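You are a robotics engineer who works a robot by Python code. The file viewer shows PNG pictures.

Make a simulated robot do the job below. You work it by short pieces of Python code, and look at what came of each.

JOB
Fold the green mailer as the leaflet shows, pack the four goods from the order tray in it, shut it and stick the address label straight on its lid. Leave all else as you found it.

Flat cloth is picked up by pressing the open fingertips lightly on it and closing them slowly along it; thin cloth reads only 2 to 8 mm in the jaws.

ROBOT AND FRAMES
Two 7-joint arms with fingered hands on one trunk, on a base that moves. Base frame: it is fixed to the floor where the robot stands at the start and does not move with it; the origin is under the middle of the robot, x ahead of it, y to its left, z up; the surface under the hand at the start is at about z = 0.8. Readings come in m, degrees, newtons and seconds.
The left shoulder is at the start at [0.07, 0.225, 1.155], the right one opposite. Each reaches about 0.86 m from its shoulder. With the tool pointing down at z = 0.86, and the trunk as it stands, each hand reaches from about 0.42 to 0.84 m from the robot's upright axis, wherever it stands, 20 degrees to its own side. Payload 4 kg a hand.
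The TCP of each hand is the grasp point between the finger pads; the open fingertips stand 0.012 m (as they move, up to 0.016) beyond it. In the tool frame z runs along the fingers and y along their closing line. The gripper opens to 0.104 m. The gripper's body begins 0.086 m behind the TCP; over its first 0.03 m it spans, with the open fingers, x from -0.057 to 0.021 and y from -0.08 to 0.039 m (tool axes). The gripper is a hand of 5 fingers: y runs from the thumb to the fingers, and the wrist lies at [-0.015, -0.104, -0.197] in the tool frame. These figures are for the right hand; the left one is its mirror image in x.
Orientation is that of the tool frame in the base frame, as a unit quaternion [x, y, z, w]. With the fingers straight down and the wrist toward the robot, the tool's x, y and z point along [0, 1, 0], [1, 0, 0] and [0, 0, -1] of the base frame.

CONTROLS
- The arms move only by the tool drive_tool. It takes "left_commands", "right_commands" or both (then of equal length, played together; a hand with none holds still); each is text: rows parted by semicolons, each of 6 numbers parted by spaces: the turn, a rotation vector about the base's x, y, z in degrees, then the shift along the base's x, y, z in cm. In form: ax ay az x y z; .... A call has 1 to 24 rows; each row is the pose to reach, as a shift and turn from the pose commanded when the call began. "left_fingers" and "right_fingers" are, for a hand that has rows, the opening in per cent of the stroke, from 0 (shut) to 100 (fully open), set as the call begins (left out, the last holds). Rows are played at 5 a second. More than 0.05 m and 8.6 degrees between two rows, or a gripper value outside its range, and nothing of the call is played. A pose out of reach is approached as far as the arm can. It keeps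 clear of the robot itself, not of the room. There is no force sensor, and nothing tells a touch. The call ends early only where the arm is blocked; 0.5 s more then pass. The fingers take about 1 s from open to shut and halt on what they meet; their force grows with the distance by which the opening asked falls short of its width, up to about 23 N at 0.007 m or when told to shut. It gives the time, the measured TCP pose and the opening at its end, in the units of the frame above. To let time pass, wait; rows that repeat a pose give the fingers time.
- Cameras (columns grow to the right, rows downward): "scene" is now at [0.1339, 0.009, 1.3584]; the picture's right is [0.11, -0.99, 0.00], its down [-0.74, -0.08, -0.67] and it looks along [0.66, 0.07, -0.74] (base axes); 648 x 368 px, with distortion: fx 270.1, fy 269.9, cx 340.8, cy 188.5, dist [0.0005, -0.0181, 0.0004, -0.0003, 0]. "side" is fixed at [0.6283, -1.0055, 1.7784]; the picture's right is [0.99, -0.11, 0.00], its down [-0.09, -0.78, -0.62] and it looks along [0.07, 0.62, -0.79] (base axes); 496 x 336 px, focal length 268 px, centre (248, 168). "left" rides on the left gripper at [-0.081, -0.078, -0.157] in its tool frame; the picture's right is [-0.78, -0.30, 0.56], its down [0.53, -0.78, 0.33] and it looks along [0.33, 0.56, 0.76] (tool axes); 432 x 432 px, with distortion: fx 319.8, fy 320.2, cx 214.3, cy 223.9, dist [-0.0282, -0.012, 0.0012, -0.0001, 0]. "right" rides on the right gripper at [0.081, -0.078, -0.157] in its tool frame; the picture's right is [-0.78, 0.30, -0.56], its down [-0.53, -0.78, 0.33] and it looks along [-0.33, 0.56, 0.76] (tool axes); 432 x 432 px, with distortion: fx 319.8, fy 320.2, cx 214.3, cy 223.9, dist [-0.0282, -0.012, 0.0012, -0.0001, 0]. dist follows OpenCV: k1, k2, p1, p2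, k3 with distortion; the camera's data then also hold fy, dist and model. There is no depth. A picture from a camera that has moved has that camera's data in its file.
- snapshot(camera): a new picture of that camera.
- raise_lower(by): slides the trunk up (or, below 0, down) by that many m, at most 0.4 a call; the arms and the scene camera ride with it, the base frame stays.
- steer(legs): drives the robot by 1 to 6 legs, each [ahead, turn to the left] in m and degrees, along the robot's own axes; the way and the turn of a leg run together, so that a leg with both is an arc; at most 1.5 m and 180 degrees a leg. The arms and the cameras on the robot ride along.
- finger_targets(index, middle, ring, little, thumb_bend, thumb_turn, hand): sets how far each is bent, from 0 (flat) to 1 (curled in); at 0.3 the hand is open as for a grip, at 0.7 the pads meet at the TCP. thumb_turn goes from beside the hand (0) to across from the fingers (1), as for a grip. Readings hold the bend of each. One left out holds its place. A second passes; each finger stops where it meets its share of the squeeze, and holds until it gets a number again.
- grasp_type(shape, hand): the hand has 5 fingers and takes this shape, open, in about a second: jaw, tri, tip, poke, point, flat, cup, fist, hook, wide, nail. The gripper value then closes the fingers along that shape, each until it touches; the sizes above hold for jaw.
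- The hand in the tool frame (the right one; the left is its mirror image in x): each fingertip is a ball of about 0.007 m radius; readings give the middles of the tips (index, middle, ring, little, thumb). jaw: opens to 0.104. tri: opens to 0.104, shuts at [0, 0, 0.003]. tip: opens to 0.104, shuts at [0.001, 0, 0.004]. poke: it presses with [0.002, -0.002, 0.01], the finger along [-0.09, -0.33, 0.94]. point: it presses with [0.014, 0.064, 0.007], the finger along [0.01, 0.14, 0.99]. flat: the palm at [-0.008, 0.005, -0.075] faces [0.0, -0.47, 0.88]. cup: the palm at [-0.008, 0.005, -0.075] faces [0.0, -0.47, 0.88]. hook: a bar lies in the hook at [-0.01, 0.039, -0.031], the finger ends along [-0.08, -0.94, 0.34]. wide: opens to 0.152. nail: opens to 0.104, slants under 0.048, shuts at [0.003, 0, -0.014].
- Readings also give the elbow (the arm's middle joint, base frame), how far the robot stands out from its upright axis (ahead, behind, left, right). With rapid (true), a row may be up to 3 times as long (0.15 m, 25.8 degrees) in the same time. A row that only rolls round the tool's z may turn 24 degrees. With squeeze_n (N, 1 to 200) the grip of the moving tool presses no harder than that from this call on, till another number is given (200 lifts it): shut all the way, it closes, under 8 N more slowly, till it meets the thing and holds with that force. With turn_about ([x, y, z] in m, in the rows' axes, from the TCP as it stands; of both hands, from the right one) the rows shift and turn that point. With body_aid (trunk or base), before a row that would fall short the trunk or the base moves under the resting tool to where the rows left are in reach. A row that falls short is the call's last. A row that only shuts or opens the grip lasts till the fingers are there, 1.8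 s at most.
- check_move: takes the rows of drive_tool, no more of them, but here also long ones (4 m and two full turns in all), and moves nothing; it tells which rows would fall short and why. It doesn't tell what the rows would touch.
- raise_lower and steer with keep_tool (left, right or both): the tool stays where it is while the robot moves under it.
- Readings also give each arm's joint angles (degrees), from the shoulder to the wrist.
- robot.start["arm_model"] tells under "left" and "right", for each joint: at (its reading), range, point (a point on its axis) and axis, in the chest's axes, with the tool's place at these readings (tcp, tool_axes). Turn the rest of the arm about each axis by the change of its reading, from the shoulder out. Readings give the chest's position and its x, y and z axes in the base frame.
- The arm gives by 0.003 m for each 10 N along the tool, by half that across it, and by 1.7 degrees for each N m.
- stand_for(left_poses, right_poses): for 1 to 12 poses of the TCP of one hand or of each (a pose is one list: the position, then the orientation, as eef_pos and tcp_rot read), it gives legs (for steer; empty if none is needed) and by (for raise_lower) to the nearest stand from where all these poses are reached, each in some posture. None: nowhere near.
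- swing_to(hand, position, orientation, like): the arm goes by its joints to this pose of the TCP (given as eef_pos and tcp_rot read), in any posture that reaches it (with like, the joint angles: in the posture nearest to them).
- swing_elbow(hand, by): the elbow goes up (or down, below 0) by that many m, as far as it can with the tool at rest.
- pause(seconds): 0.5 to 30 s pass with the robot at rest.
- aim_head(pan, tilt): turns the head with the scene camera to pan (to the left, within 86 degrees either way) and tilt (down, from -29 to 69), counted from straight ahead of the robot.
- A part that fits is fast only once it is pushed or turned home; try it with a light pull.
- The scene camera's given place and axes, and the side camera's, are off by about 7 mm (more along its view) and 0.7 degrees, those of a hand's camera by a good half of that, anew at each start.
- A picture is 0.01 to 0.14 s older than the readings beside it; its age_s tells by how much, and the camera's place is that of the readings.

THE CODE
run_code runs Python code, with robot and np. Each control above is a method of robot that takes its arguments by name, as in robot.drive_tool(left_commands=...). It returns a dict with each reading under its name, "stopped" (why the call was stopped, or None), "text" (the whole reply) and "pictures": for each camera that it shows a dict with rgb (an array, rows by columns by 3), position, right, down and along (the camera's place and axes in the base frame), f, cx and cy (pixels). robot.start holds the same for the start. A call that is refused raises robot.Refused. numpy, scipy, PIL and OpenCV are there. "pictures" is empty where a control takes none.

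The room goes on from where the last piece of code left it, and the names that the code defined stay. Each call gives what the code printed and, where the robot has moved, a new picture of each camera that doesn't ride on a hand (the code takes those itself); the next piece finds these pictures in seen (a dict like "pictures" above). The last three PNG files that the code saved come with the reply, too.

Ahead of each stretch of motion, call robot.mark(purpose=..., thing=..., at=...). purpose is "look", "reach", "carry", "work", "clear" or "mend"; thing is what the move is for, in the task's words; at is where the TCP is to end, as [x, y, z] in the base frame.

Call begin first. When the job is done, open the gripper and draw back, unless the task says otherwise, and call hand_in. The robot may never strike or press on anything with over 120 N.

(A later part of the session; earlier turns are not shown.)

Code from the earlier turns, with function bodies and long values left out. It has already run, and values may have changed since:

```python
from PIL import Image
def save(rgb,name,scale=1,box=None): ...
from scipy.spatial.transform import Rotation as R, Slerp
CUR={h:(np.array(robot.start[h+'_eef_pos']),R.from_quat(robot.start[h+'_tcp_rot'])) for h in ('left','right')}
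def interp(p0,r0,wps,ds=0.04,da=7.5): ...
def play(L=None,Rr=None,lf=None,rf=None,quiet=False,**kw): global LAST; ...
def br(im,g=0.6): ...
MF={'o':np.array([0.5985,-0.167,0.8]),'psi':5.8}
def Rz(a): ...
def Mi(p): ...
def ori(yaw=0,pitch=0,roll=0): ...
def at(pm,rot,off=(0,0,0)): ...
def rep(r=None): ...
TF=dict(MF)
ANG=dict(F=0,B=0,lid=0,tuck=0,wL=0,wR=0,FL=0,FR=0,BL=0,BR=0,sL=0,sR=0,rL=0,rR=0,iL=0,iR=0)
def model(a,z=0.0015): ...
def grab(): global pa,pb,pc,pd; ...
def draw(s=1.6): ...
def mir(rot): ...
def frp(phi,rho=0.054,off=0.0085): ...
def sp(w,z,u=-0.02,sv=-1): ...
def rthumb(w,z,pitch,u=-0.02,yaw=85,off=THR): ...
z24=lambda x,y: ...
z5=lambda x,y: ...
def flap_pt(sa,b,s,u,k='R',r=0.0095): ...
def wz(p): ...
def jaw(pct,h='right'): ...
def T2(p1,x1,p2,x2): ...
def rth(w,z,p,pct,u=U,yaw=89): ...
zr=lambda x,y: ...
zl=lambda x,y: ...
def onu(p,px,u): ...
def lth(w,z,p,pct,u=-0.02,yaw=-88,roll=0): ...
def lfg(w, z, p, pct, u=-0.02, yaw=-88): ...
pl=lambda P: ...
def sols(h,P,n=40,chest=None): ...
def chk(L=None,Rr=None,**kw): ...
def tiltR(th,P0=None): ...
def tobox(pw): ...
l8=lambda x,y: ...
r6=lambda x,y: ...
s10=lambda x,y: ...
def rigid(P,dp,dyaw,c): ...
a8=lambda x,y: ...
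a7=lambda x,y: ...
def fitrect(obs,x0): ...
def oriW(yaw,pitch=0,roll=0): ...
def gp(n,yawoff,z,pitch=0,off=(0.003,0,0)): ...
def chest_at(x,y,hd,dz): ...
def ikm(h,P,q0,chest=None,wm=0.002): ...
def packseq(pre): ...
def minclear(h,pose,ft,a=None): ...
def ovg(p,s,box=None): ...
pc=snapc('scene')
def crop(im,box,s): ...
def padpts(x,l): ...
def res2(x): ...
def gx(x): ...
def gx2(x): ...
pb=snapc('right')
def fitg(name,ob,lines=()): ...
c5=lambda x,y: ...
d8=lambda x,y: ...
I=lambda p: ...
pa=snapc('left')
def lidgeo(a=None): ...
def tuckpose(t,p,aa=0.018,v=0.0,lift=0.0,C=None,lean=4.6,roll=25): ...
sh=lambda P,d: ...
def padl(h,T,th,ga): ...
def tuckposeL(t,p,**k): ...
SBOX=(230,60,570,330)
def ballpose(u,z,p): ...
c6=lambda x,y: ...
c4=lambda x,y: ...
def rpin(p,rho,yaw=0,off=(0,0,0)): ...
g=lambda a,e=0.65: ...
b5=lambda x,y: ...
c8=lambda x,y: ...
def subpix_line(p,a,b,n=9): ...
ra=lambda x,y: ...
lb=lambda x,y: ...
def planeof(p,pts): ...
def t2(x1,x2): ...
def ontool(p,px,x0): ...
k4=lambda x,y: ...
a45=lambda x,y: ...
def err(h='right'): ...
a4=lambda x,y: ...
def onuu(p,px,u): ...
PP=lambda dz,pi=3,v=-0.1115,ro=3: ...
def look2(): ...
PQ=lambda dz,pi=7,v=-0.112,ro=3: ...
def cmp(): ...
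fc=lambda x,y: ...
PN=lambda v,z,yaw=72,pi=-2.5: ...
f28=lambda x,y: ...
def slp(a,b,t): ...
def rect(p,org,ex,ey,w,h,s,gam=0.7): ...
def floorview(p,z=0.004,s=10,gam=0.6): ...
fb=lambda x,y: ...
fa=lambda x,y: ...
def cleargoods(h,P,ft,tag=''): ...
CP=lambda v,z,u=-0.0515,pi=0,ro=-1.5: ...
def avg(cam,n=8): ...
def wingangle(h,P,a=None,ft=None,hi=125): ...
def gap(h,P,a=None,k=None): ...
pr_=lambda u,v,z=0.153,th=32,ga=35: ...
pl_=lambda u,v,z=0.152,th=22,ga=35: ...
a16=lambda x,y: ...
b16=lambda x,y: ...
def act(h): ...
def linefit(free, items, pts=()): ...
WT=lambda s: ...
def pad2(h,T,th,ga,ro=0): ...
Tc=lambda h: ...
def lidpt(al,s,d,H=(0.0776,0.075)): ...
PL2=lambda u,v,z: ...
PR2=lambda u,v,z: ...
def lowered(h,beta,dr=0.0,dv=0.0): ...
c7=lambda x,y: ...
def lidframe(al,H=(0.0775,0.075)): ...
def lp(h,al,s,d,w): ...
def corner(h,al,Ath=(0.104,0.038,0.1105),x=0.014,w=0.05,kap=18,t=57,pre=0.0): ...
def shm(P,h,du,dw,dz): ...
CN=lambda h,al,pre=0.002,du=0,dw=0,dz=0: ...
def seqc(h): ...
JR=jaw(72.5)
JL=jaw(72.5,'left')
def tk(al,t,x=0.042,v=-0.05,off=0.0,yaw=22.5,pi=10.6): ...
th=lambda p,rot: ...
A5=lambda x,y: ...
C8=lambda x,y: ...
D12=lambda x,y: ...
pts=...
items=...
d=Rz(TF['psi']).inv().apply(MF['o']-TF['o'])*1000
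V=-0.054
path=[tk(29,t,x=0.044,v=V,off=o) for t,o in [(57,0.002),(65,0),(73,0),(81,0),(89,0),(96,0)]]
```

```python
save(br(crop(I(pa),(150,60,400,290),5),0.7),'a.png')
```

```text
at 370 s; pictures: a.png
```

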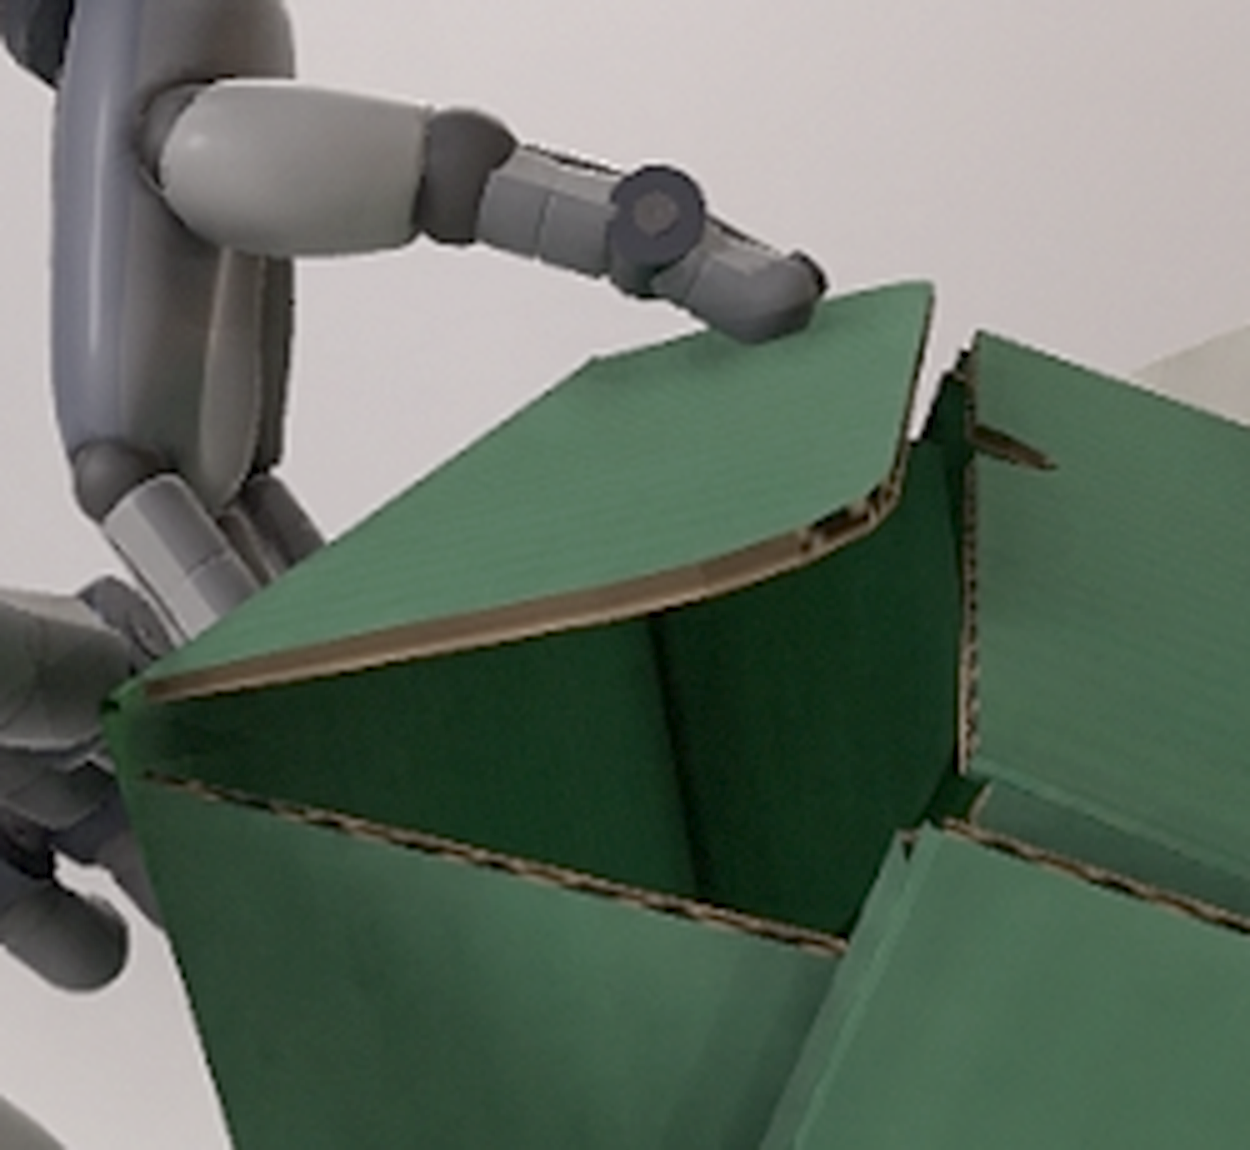

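```python
pts=[(pa,'F',(-.15,-.1155,0),A5(978,331)),(pa,'F',(-.15,.1165,0),A5(972,775)),(pa,'sL',(-.078,.192,0),A5(930,822)),
(pa,'tuck',(.301,.102,.003),A5(150,703)),(pa,'tuck',(.2995,-.104,0),A5(595,357)),(pa,'tuck',(.3665,-.083,0),A5(930,285)),
(pc,'F',(-.077,.1185,0),C8(180,693)),(pc,'F',(-.077,-.1185,0),C8(940,686)),
(pd,'sR',(-.078,-.1185,0),D12(245,765)),(pd,'sR',(.078,-.1185,0),D12(650,772))]
items=[(pa,'tuck',(.3665,-.08),(.3665,.08),[A5(932,310),A5(902,455)]),(pa,'tuck',(.3,.102),(.345,.102),[A5(300,663),A5(600,598)])]
linefit(['u','v','psi','lid','tuck'],items,pts)
m=model(ANG); print(np.round(m['tuck'][[0,3]],4),np.round(m['F'][1],4)); rep(); print(err('right'),err('left'))
```

```text
{'u': 0.5, 'v': -0.5, 'psi': 0.4, 'lid': 62.8, 'tuck': 86.4} [-1.1 -1.  -1.5 -1.5 -0.8  0.1  0.8 -0.3  5.  -0.7  2.3  2.7 -1.   0.7  0.  -1.8  0.4  2.   0.1  1.1 -0.7  0.4  0.   0.3]
[[-0.0555 -0.102   0.1431]
 [-0.0899 -0.08    0.0856]] [-0.0788 -0.1155  0.0745]
left tips M [[-20.4, 52.9, 140.5], [-7.7, 55.5, 150.4], [13.5, 116.2, 87.7]] tool [[-5.6, 44.3, 3.5], [10.7, 44.6, 4.0], [0.5, -44.5, 0.4]] [0.41, 0.41, 0.41, 0.41, 0.38, 1.0]
right tips M [[0.2, -15.1, 125.5], [7.2, -30.7, 126.4], [-84.0, -54.0, 108.7]] tool [[5.9, 44.9, 4.2], [-11.2, 45.7, 3.5], [1.3, -49.3, 3.5]] [0.41, 0.41, 0.41, 0.41, 0.39, 0.98]
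right at [-39.2 -37.3 121.3] err mm [-0.2 -0.9  0.3] deg [-0.1 -0.1 -0.2]
left at [ -2.6  86.3 116.6] err mm [ 1.7 -2.1  4.3] deg [ 0.  -0.9  0. ]
None None
at 370 s; pictures: none, as the robot has not moved
```

```python
def th(u,z,v=V,yaw=22.5,pi=10.6): return at([u,v,z],ori(yaw,pi),JR[4])
path=[th(-0.0745,0.1080),th(-0.0695,0.1060),th(-0.0645,0.1045)]
robot.mark(purpose='work',thing='tuck flap of the mailer lid',at=[float(x) for x in path[-1][0]])
r=play(None,path,quiet=True); rep(); ANG['tuck']=103; grab(); draw(); save(br(crop(I(pa),(150,60,400,290),5),0.7),'c.png')
```

```text
left tips M [[-21.5, 53.5, 138.2], [-8.8, 56.0, 148.0], [12.2, 117.3, 83.5]] tool [[-5.6, 44.3, 3.5], [10.7, 44.6, 4.0], [-0.5, -46.1, 1.1]] [0.41, 0.41, 0.41, 0.41, 0.38, 1.0]
right tips M [[14.7, -16.2, 118.0], [21.9, -31.7, 118.8], [-64.6, -56.0, 102.3]] tool [[5.9, 44.9, 4.2], [-11.2, 45.7, 3.5], [-0.6, -45.0, 3.2]] [0.41, 0.41, 0.41, 0.41, 0.41, 0.99]
at 371 s; pictures: scene, side, a.png, b.png, c.png
```

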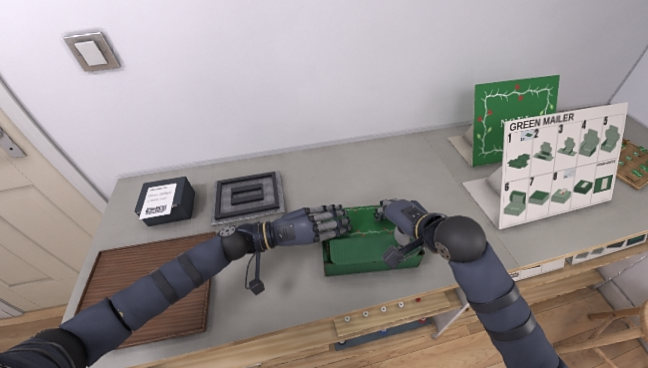

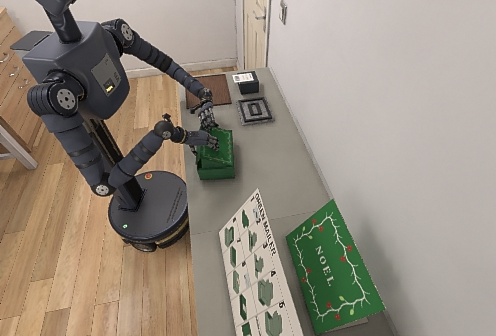

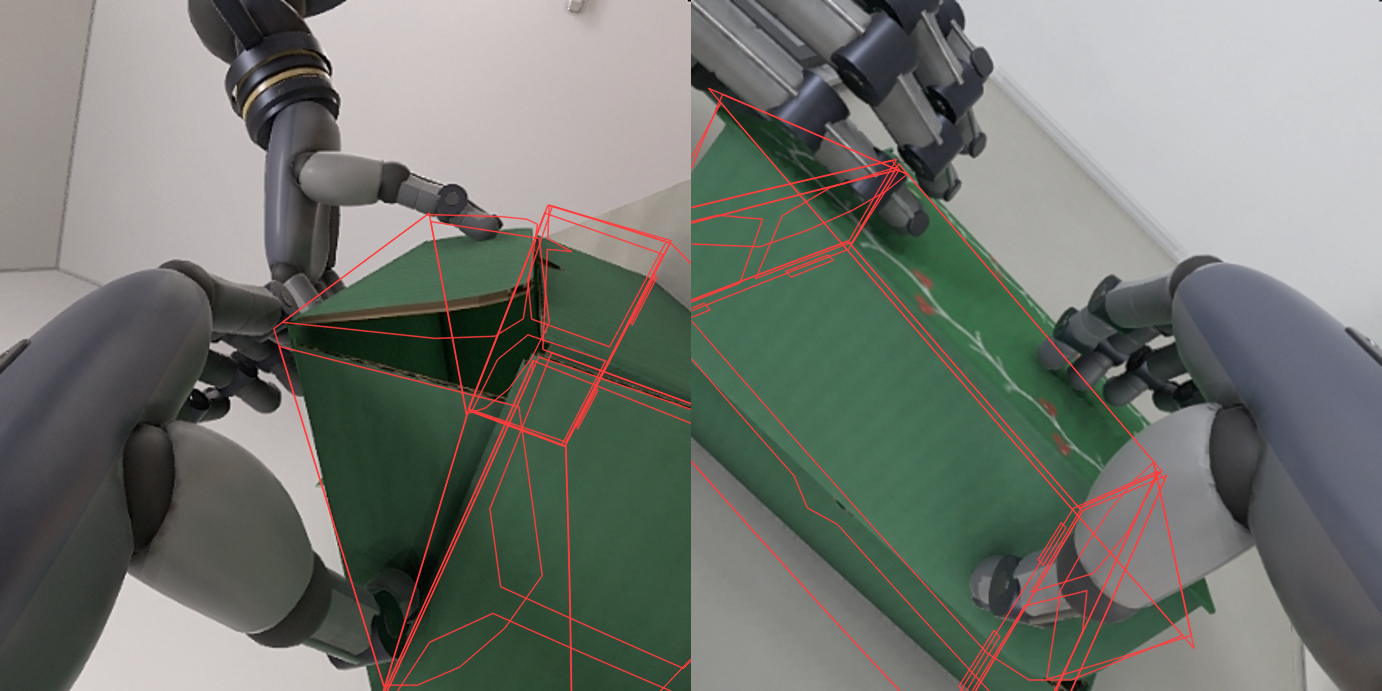

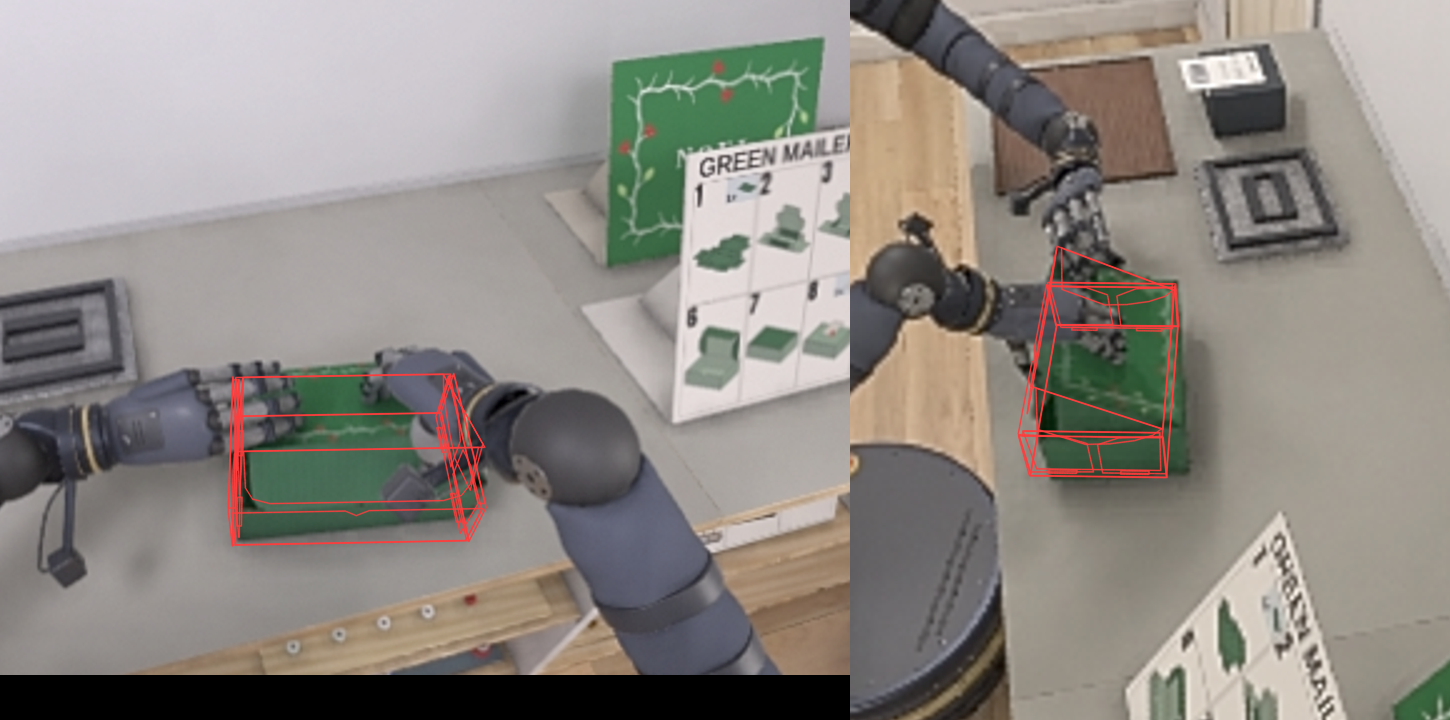

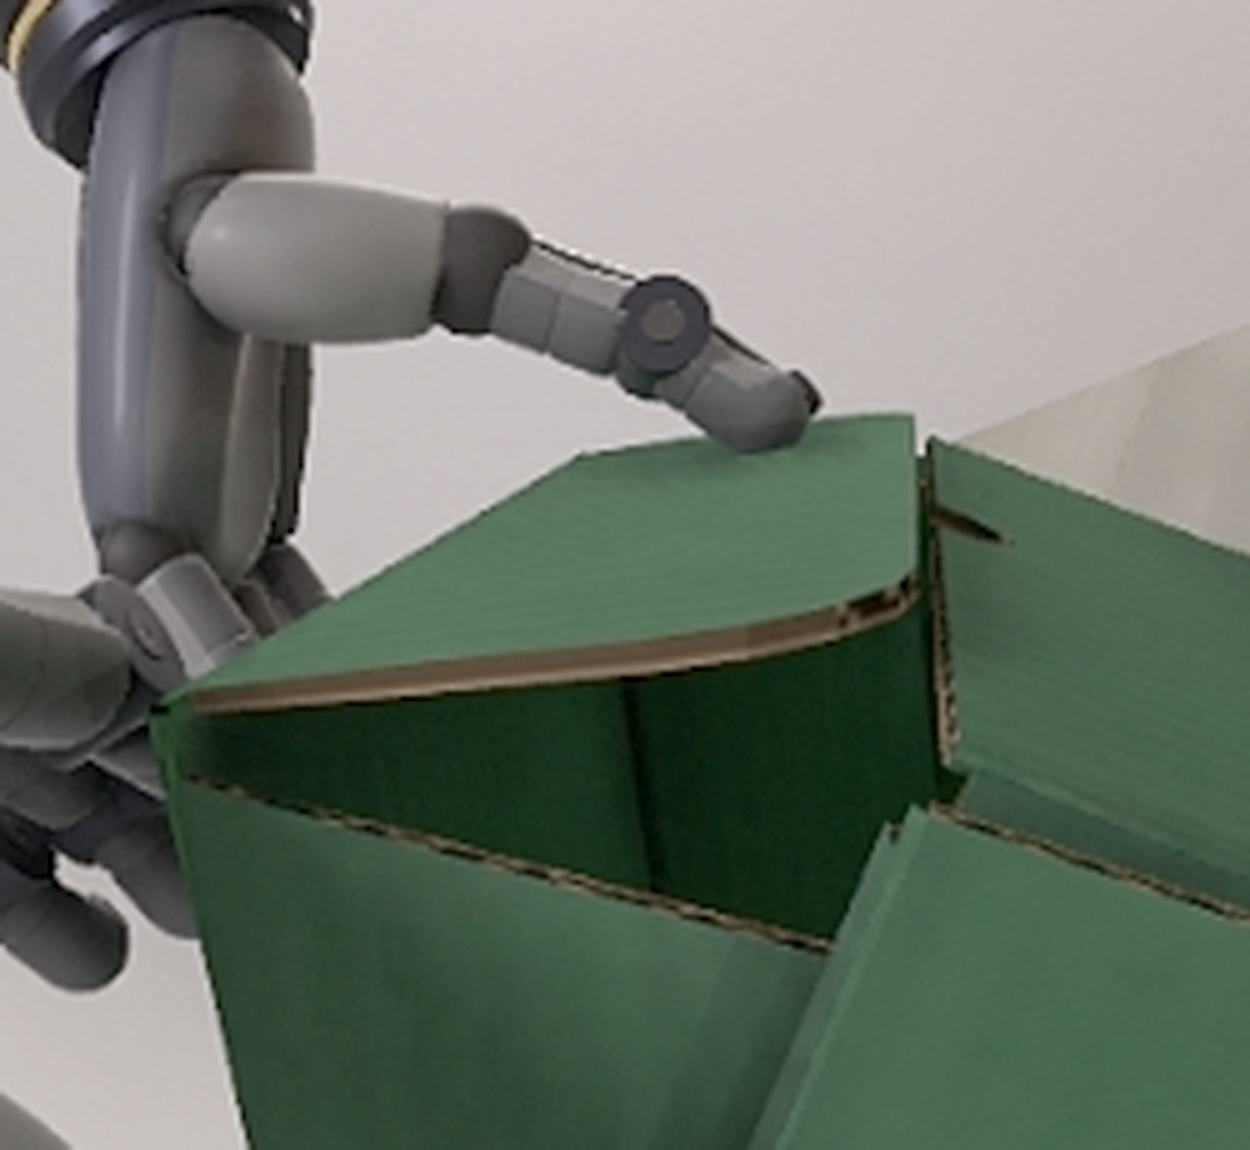

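```python
save(br(crop(I(pd),(175,115,245,190),12),0.7),'b.png'); save(br(crop(I(pc),(300,190,450,295),8),0.7),'c.png'); save(br(I(pb).resize((1080,1080),Image.BICUBIC),0.7),'a.png'); err('left'); err('right')
```

```text
left at [ -3.9  87.  114.3] err mm [ 0.4 -1.5  2. ] deg [ 0.2 -0.5 -0.1]
right at [-24.5 -38.8 113.8] err mm [-0.5 -1.5 -1.2] deg [ 0.2  0.  -0. ]
at 371 s; pictures: b.png, c.png, a.png
```

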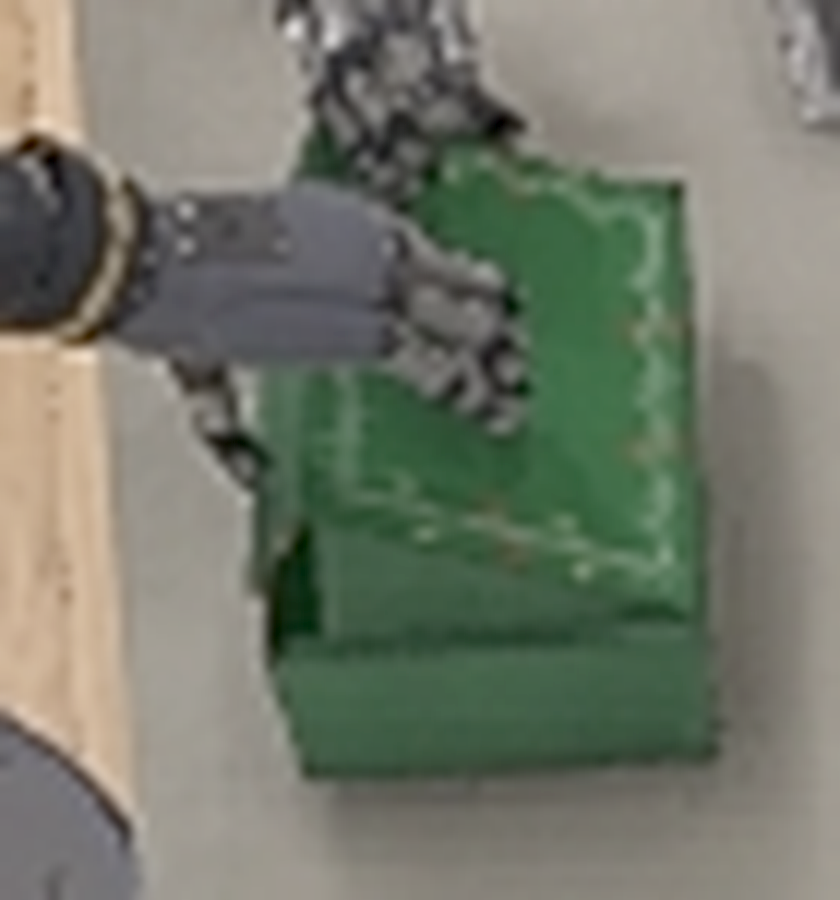

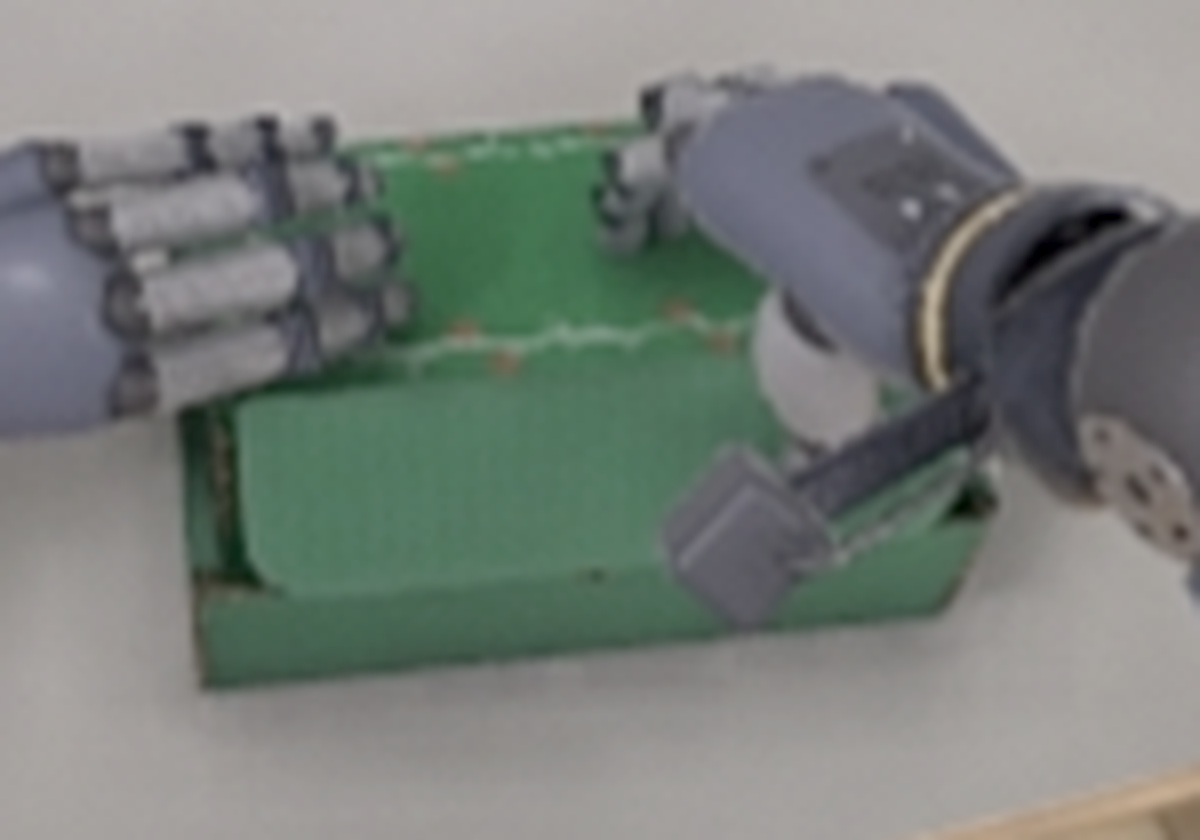

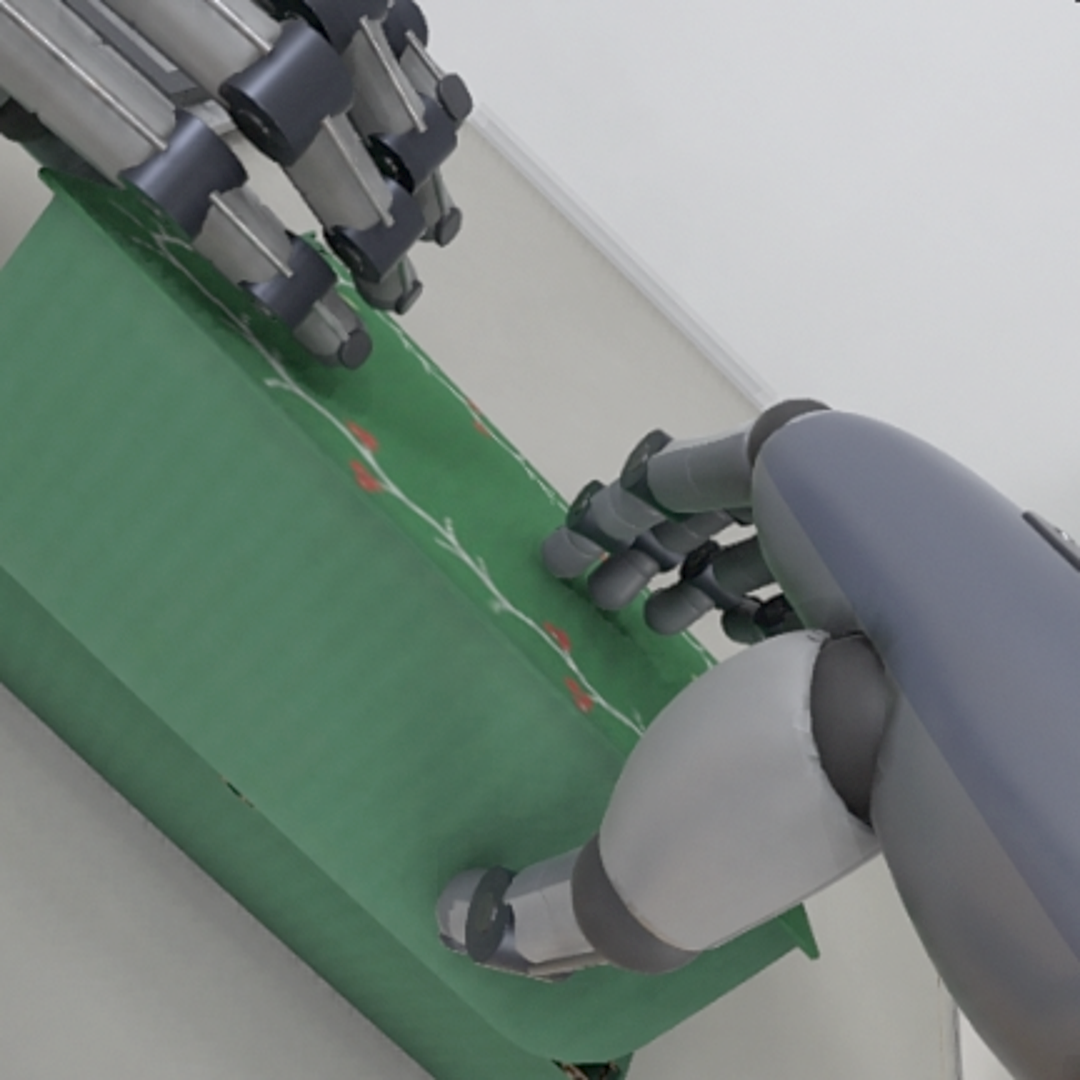

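```python
B25=lambda x,y:np.array([(x+.5)/2.5-.5,(y+.5)/2.5-.5])
pts=[(pa,'F',(-.15,-.1155,0),A5(935,438)),(pa,'F',(-.15,.1165,0),A5(958,765)),(pa,'sL',(-.078,.192,0),A5(918,808)),
(pa,'tuck',(.301,.102,.003),A5(195,715)),(pa,'tuck',(.2995,-.104,0),A5(583,455)),(pa,'tuck',(.3665,-.083,0),A5(912,417)),
(pc,'F',(-.077,.1185,0),C8(203,688)),(pc,'F',(-.077,-.1185,0),C8(943,612)),
(pd,'sR',(-.078,-.1185,0),D12(305,775)),(pd,'sR',(.078,-.1185,0),D12(715,755)),
(pb,'lid',(.2995,.108,0),B25(40,172)),(pb,'lid',(.2995,-.108,0),B25(818,957))]
items=[(pa,'tuck',(.3665,-.08),(.3665,.08),[A5(915,440),A5(918,570)]),(pa,'tuck',(.3,.102),(.345,.102),[A5(400,688),A5(650,657)])]
linefit(['u','v','psi','lid','tuck'],items,pts)
m=model(ANG); print(np.round(m['tuck'][[0,3]],4),np.round(m['F'][1],4)); rep(); print(MF); draw()
```

```text
{'u': 11.3, 'v': -0.1, 'psi': 4.9, 'lid': 64.4, 'tuck': 90.8} [ 0.6  0.   0.2 -1.  -1.3 -1.  -2.1 -1.1  2.2 -1.9  2.3  1.3  0.  -1.2  1.  -1.4  0.5  1.9  0.4  2.  -1.   0.8 -0.6  0.5  2.7 -1.8 -1.8 -2.7]
[[-0.0573 -0.102   0.1394]
 [-0.0855 -0.08    0.0786]] [-0.0788 -0.1155  0.0745]
left tips M [[-28.1, 56.2, 138.2], [-15.2, 57.7, 148.0], [11.0, 116.9, 83.5]] tool [[-5.6, 44.3, 3.5], [10.7, 44.6, 4.0], [-0.5, -46.1, 1.1]] [0.41, 0.41, 0.41, 0.41, 0.38, 1.0]
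right tips M [[2.0, -16.3, 118.0], [7.8, -32.4, 118.8], [-80.5, -49.1, 102.3]] tool [[5.9, 44.9, 4.2], [-11.2, 45.7, 3.5], [-0.6, -45.0, 3.2]] [0.41, 0.41, 0.41, 0.41, 0.41, 0.99]
{'o': array([ 0.5653, -0.159 ,  0.8   ]), 'psi': np.float64(-2.229459164595304)}
at 371 s; pictures: a.png, b.png
```

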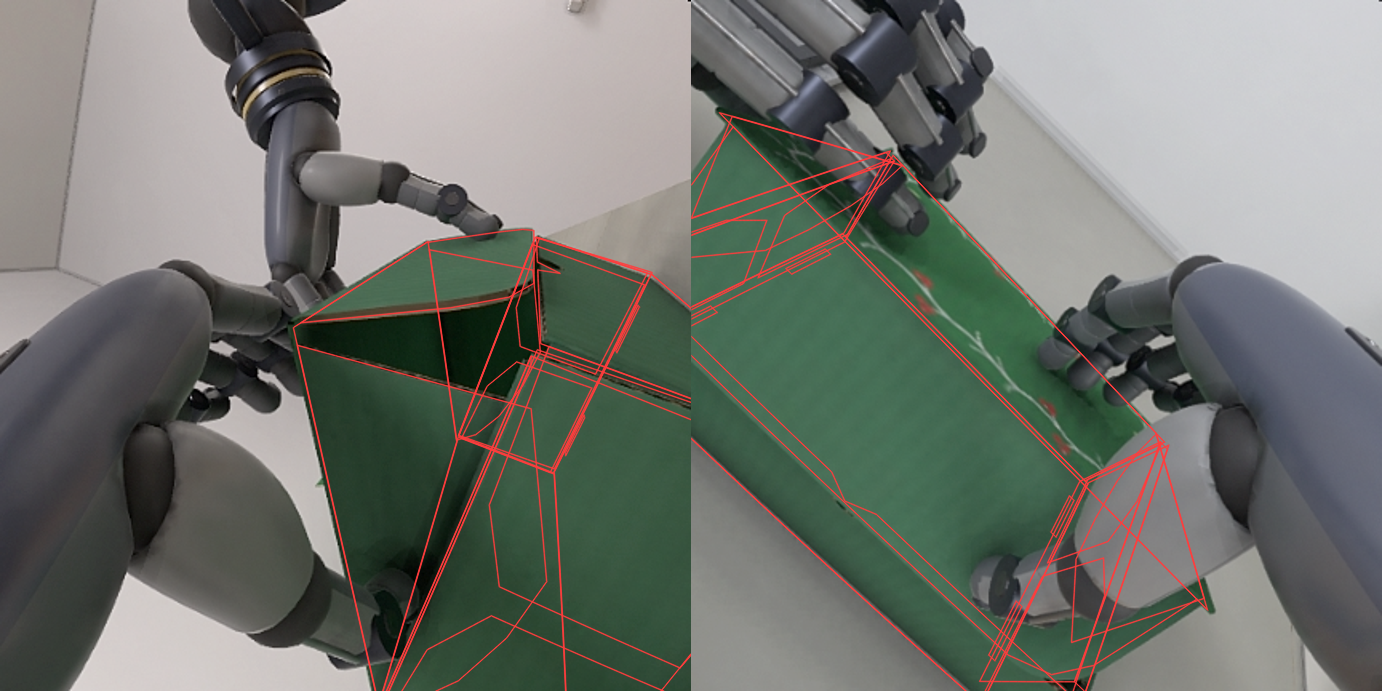

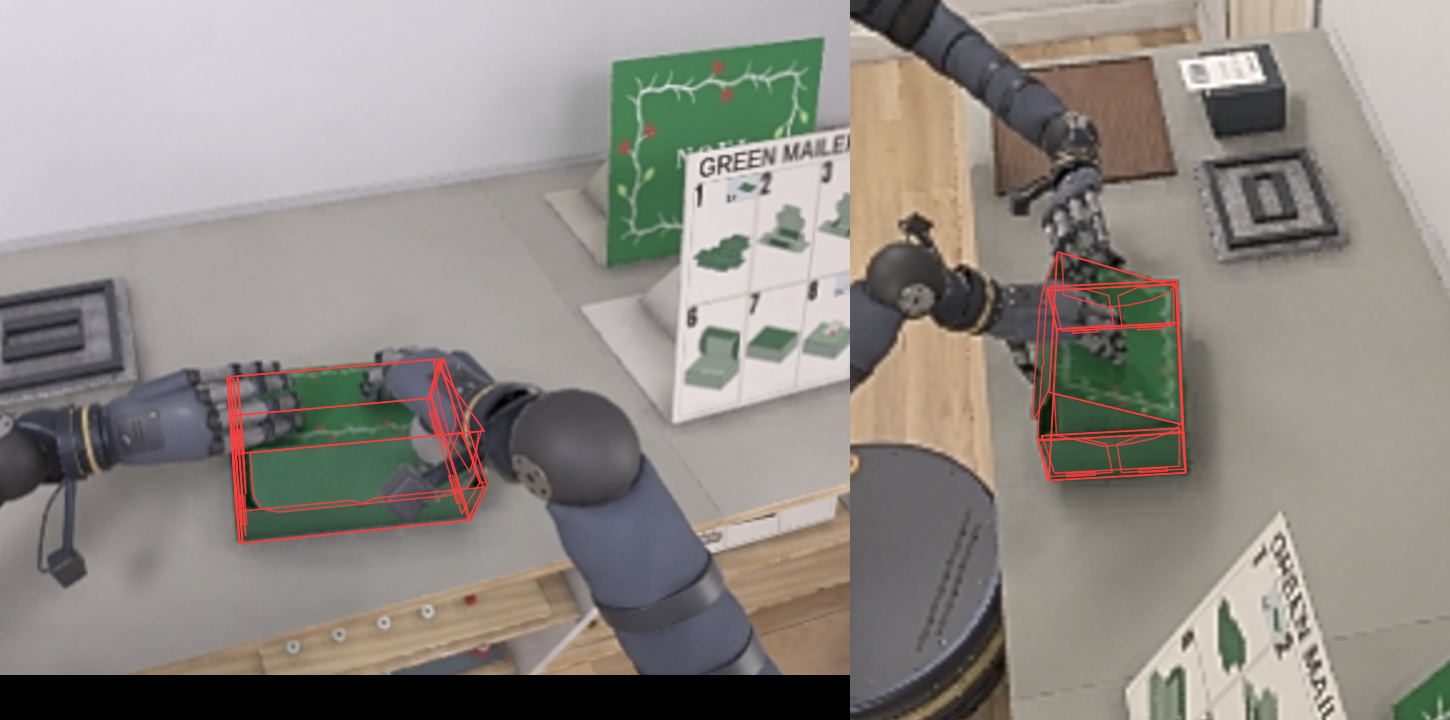

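```python
def rot_about(P,pt_w,rot): return (pt_w+rot.apply(P[0]-pt_w),rot*P[1])
Lc=CUR['left']; tl=Lc[0]+Lc[1].apply(JL[4]); print('cmd thumb',np.round(Mi(tl),4))
ax=Rz(MF['psi']).apply([1,0,0])
L1=rot_about(Lc,tl,R.from_rotvec(-ax*np.radians(6))); L1=(L1[0]+Rz(MF['psi']).apply([0,-0.001,-0.0065]),L1[1])
print('index',np.round(Mi(Lc[0]+Lc[1].apply(JL[0])),4),np.round(Mi(L1[0]+L1[1].apply(JL[0])),4))
Rc_=CUR['right']; tr=Mi(Rc_[0]+Rc_[1].apply(JR[4])); print('cmd thumb R',np.round(tr,4))
yw=22.5-4.9
def th(u,z,v=tr[1],yaw=yw,pi=10.6): return at([u,v,z],ori(yaw,pi),JR[4])
print(np.degrees((th(0,0)[1]*Rc_[1].inv()).magnitude()))
pr=[th(tr[0],tr[2]+0.001,pi=13),th(tr[0]+0.0005,tr[2]+0.003,pi=15.5),th(tr[0]+0.004,tr[2]+0.004,pi=15.5),th(tr[0]+0.0075,tr[2]+0.004,pi=15.5),th(tr[0]+0.0105,tr[2]+0.0035,pi=15.5)]
for P_ in pr: print(np.round(Mi(P_[0]+P_[1].apply(JR[0])),4))
pl=interp(*Lc,[(L1[0],L1[1],2)])
print(chk(pl+[pl[-1]]*3,pr)['text'][:100])
```

```text
cmd thumb [0.0108 0.1168 0.0817]
index [-0.0285  0.0581  0.1361] [-0.0285  0.0631  0.1355]
cmd thumb R [-0.0802 -0.0471  0.1045]
0.04639089888937136
[ 0.0008 -0.0151  0.1245]
[ 0.0004 -0.0154  0.1303]
[ 0.0039 -0.0154  0.1313]
[ 0.0074 -0.0154  0.1313]
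[ 0.0104 -0.0154  0.1308]
every row is in reach
every row is in reach
left fingertips at the last pose, as now bent (base frame): [[0.54, -0.096, 0.
at 371 s; pictures: scene, side
```

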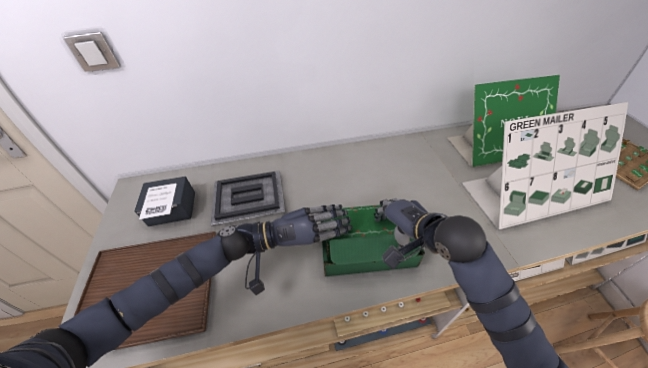

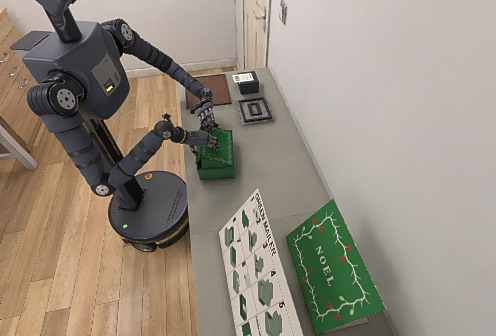

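```python
robot.mark(purpose='work',thing='tuck flap of the mailer lid',at=[float(x) for x in pr[-1][0]])
r=play(pl,[Rc_]+pr,quiet=True); rep(); err('left'); err('right'); ANG['tuck']=103; ANG['lid']=63; grab(); draw(); save(br(crop(I(pa),(150,60,400,290),5),0.7),'c.png')
```

```text
left tips M [[-28.5, 63.1, 141.7], [-15.6, 65.5, 151.4], [13.3, 119.1, 85.3]] tool [[-5.6, 44.3, 3.5], [10.7, 44.6, 4.0], [4.5, -44.9, -0.5]] [0.41, 0.41, 0.41, 0.41, 0.37, 1.0]
right tips M [[10.2, -15.8, 131.5], [15.9, -31.9, 132.4], [-71.4, -48.0, 107.9]] tool [[5.9, 44.9, 4.2], [-11.2, 45.7, 3.5], [0.0, -45.8, 3.2]] [0.41, 0.41, 0.41, 0.41, 0.42, 0.99]
left at [ -8.   92.2 114.6] err mm [-0.   0.3  6.1] deg [ 0.1 -0.6 -0.1]
right at [-30.3 -34.9 123.4] err mm [-1.3 -0.7  1.2] deg [ 0.1 -0.2  0.1]
at 373 s; pictures: scene, side, a.png, b.png, c.png
```

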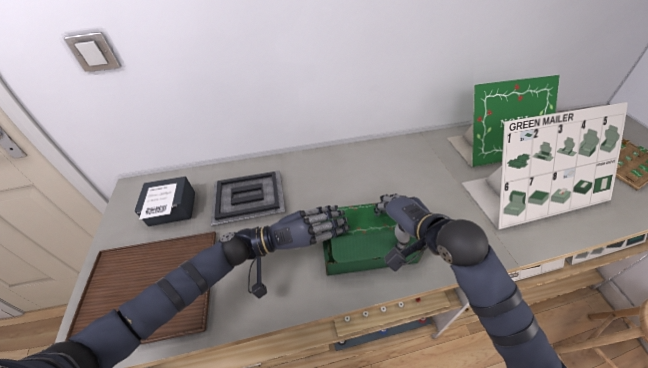

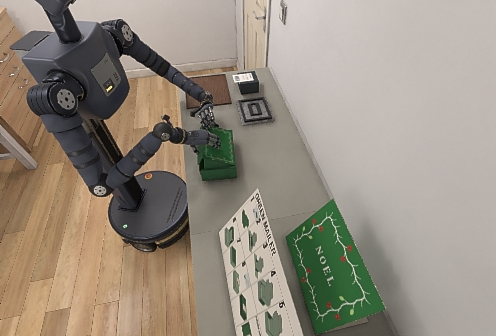

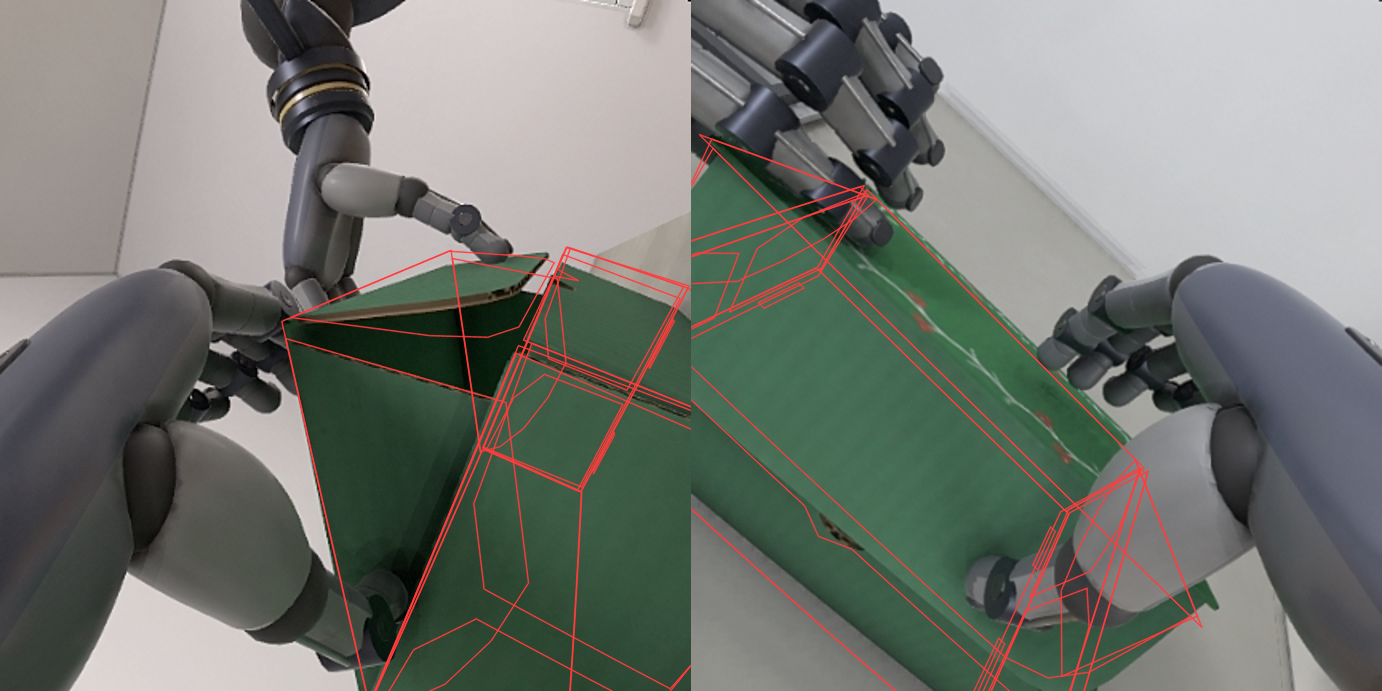

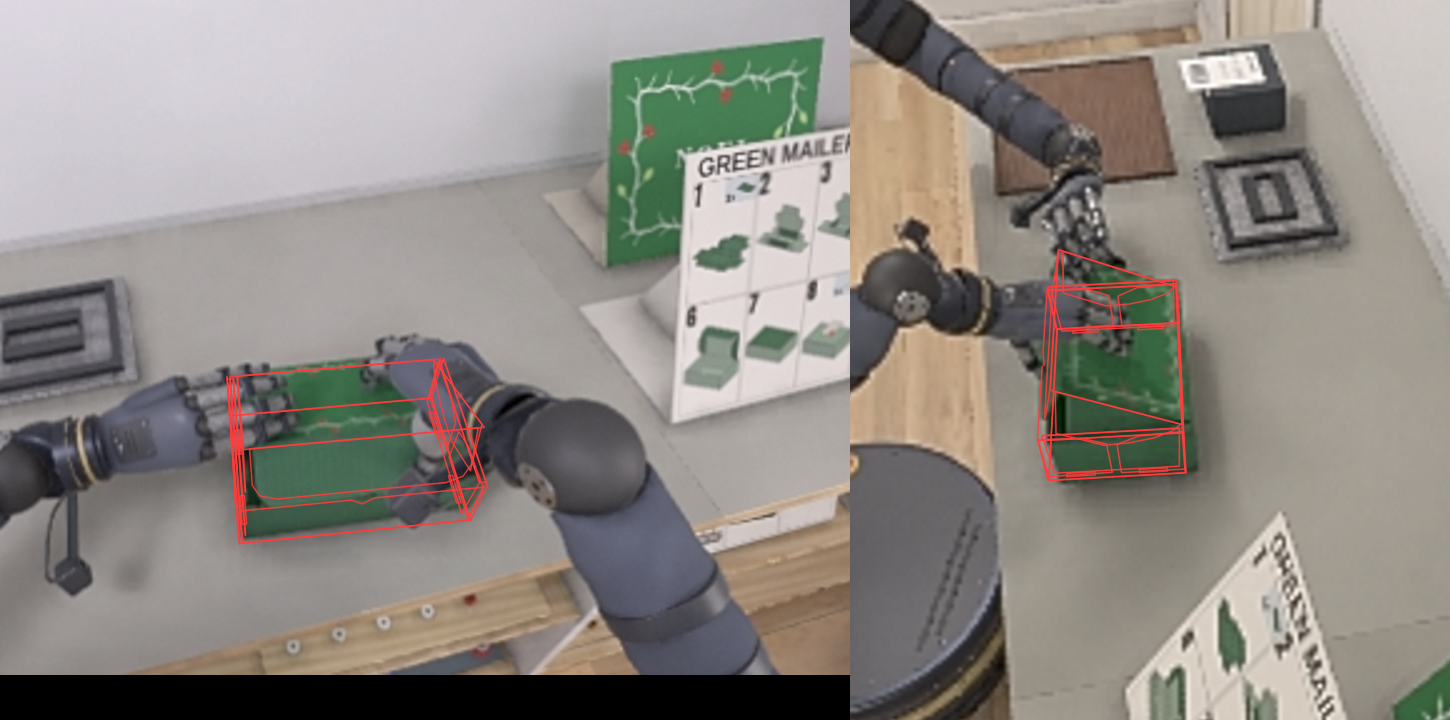

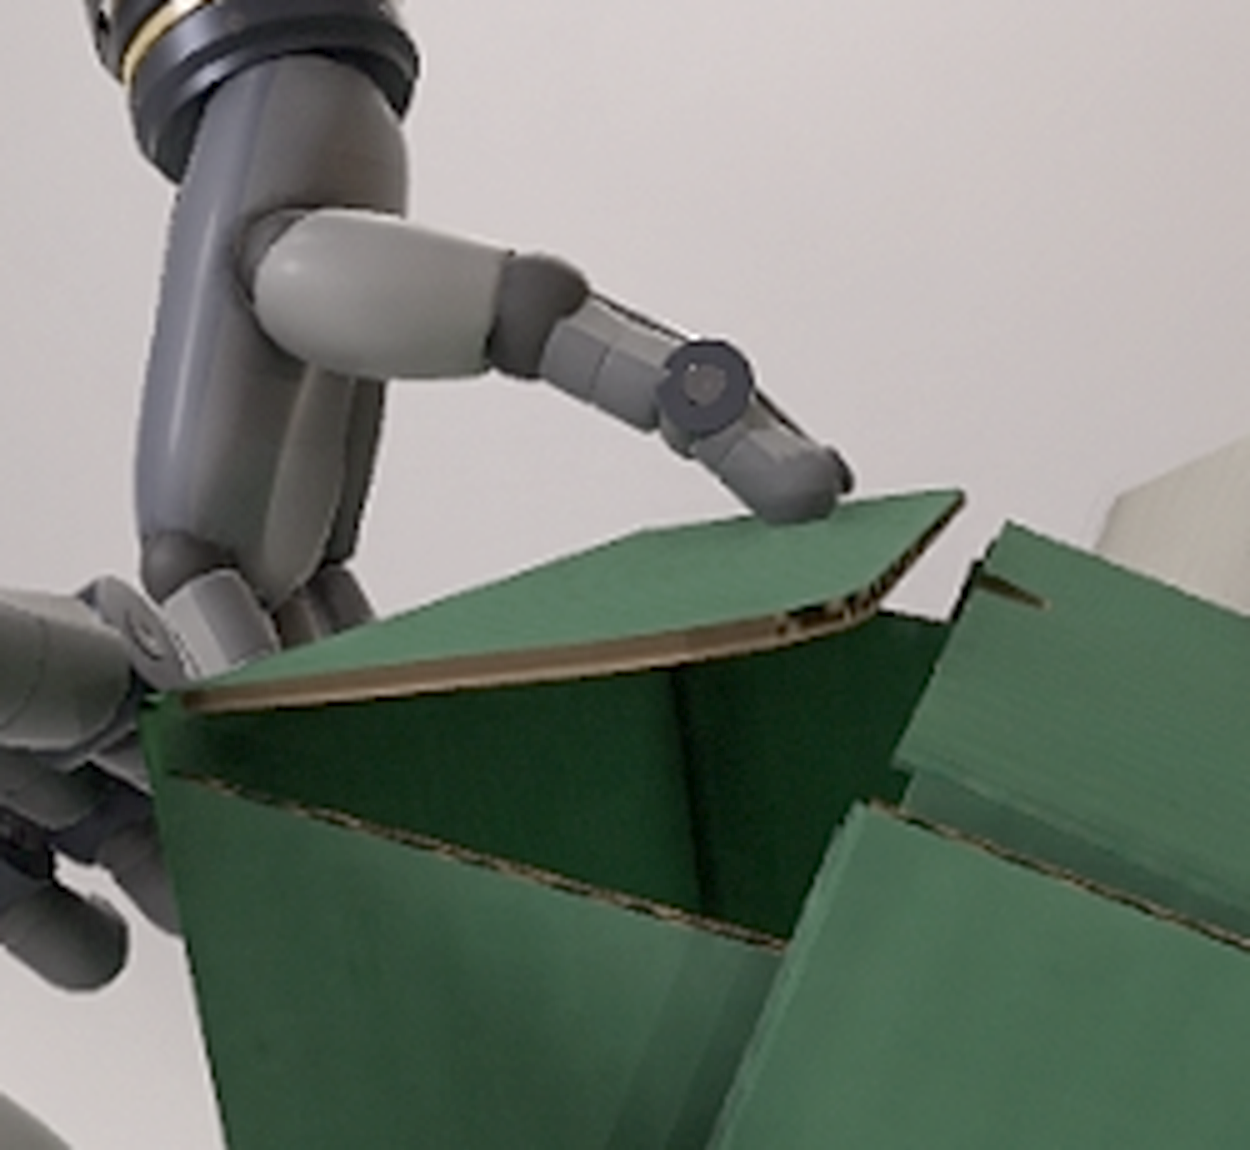

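```python
save(br(crop(I(pd),(175,115,245,190),12),0.7),'b.png'); save(br(crop(I(pc),(300,190,450,295),8),0.7),'c.png'); save(br(I(pb).resize((1080,1080),Image.BICUBIC),0.7),'a.png')
```

```text
at 373 s; pictures: b.png, c.png, a.png
```

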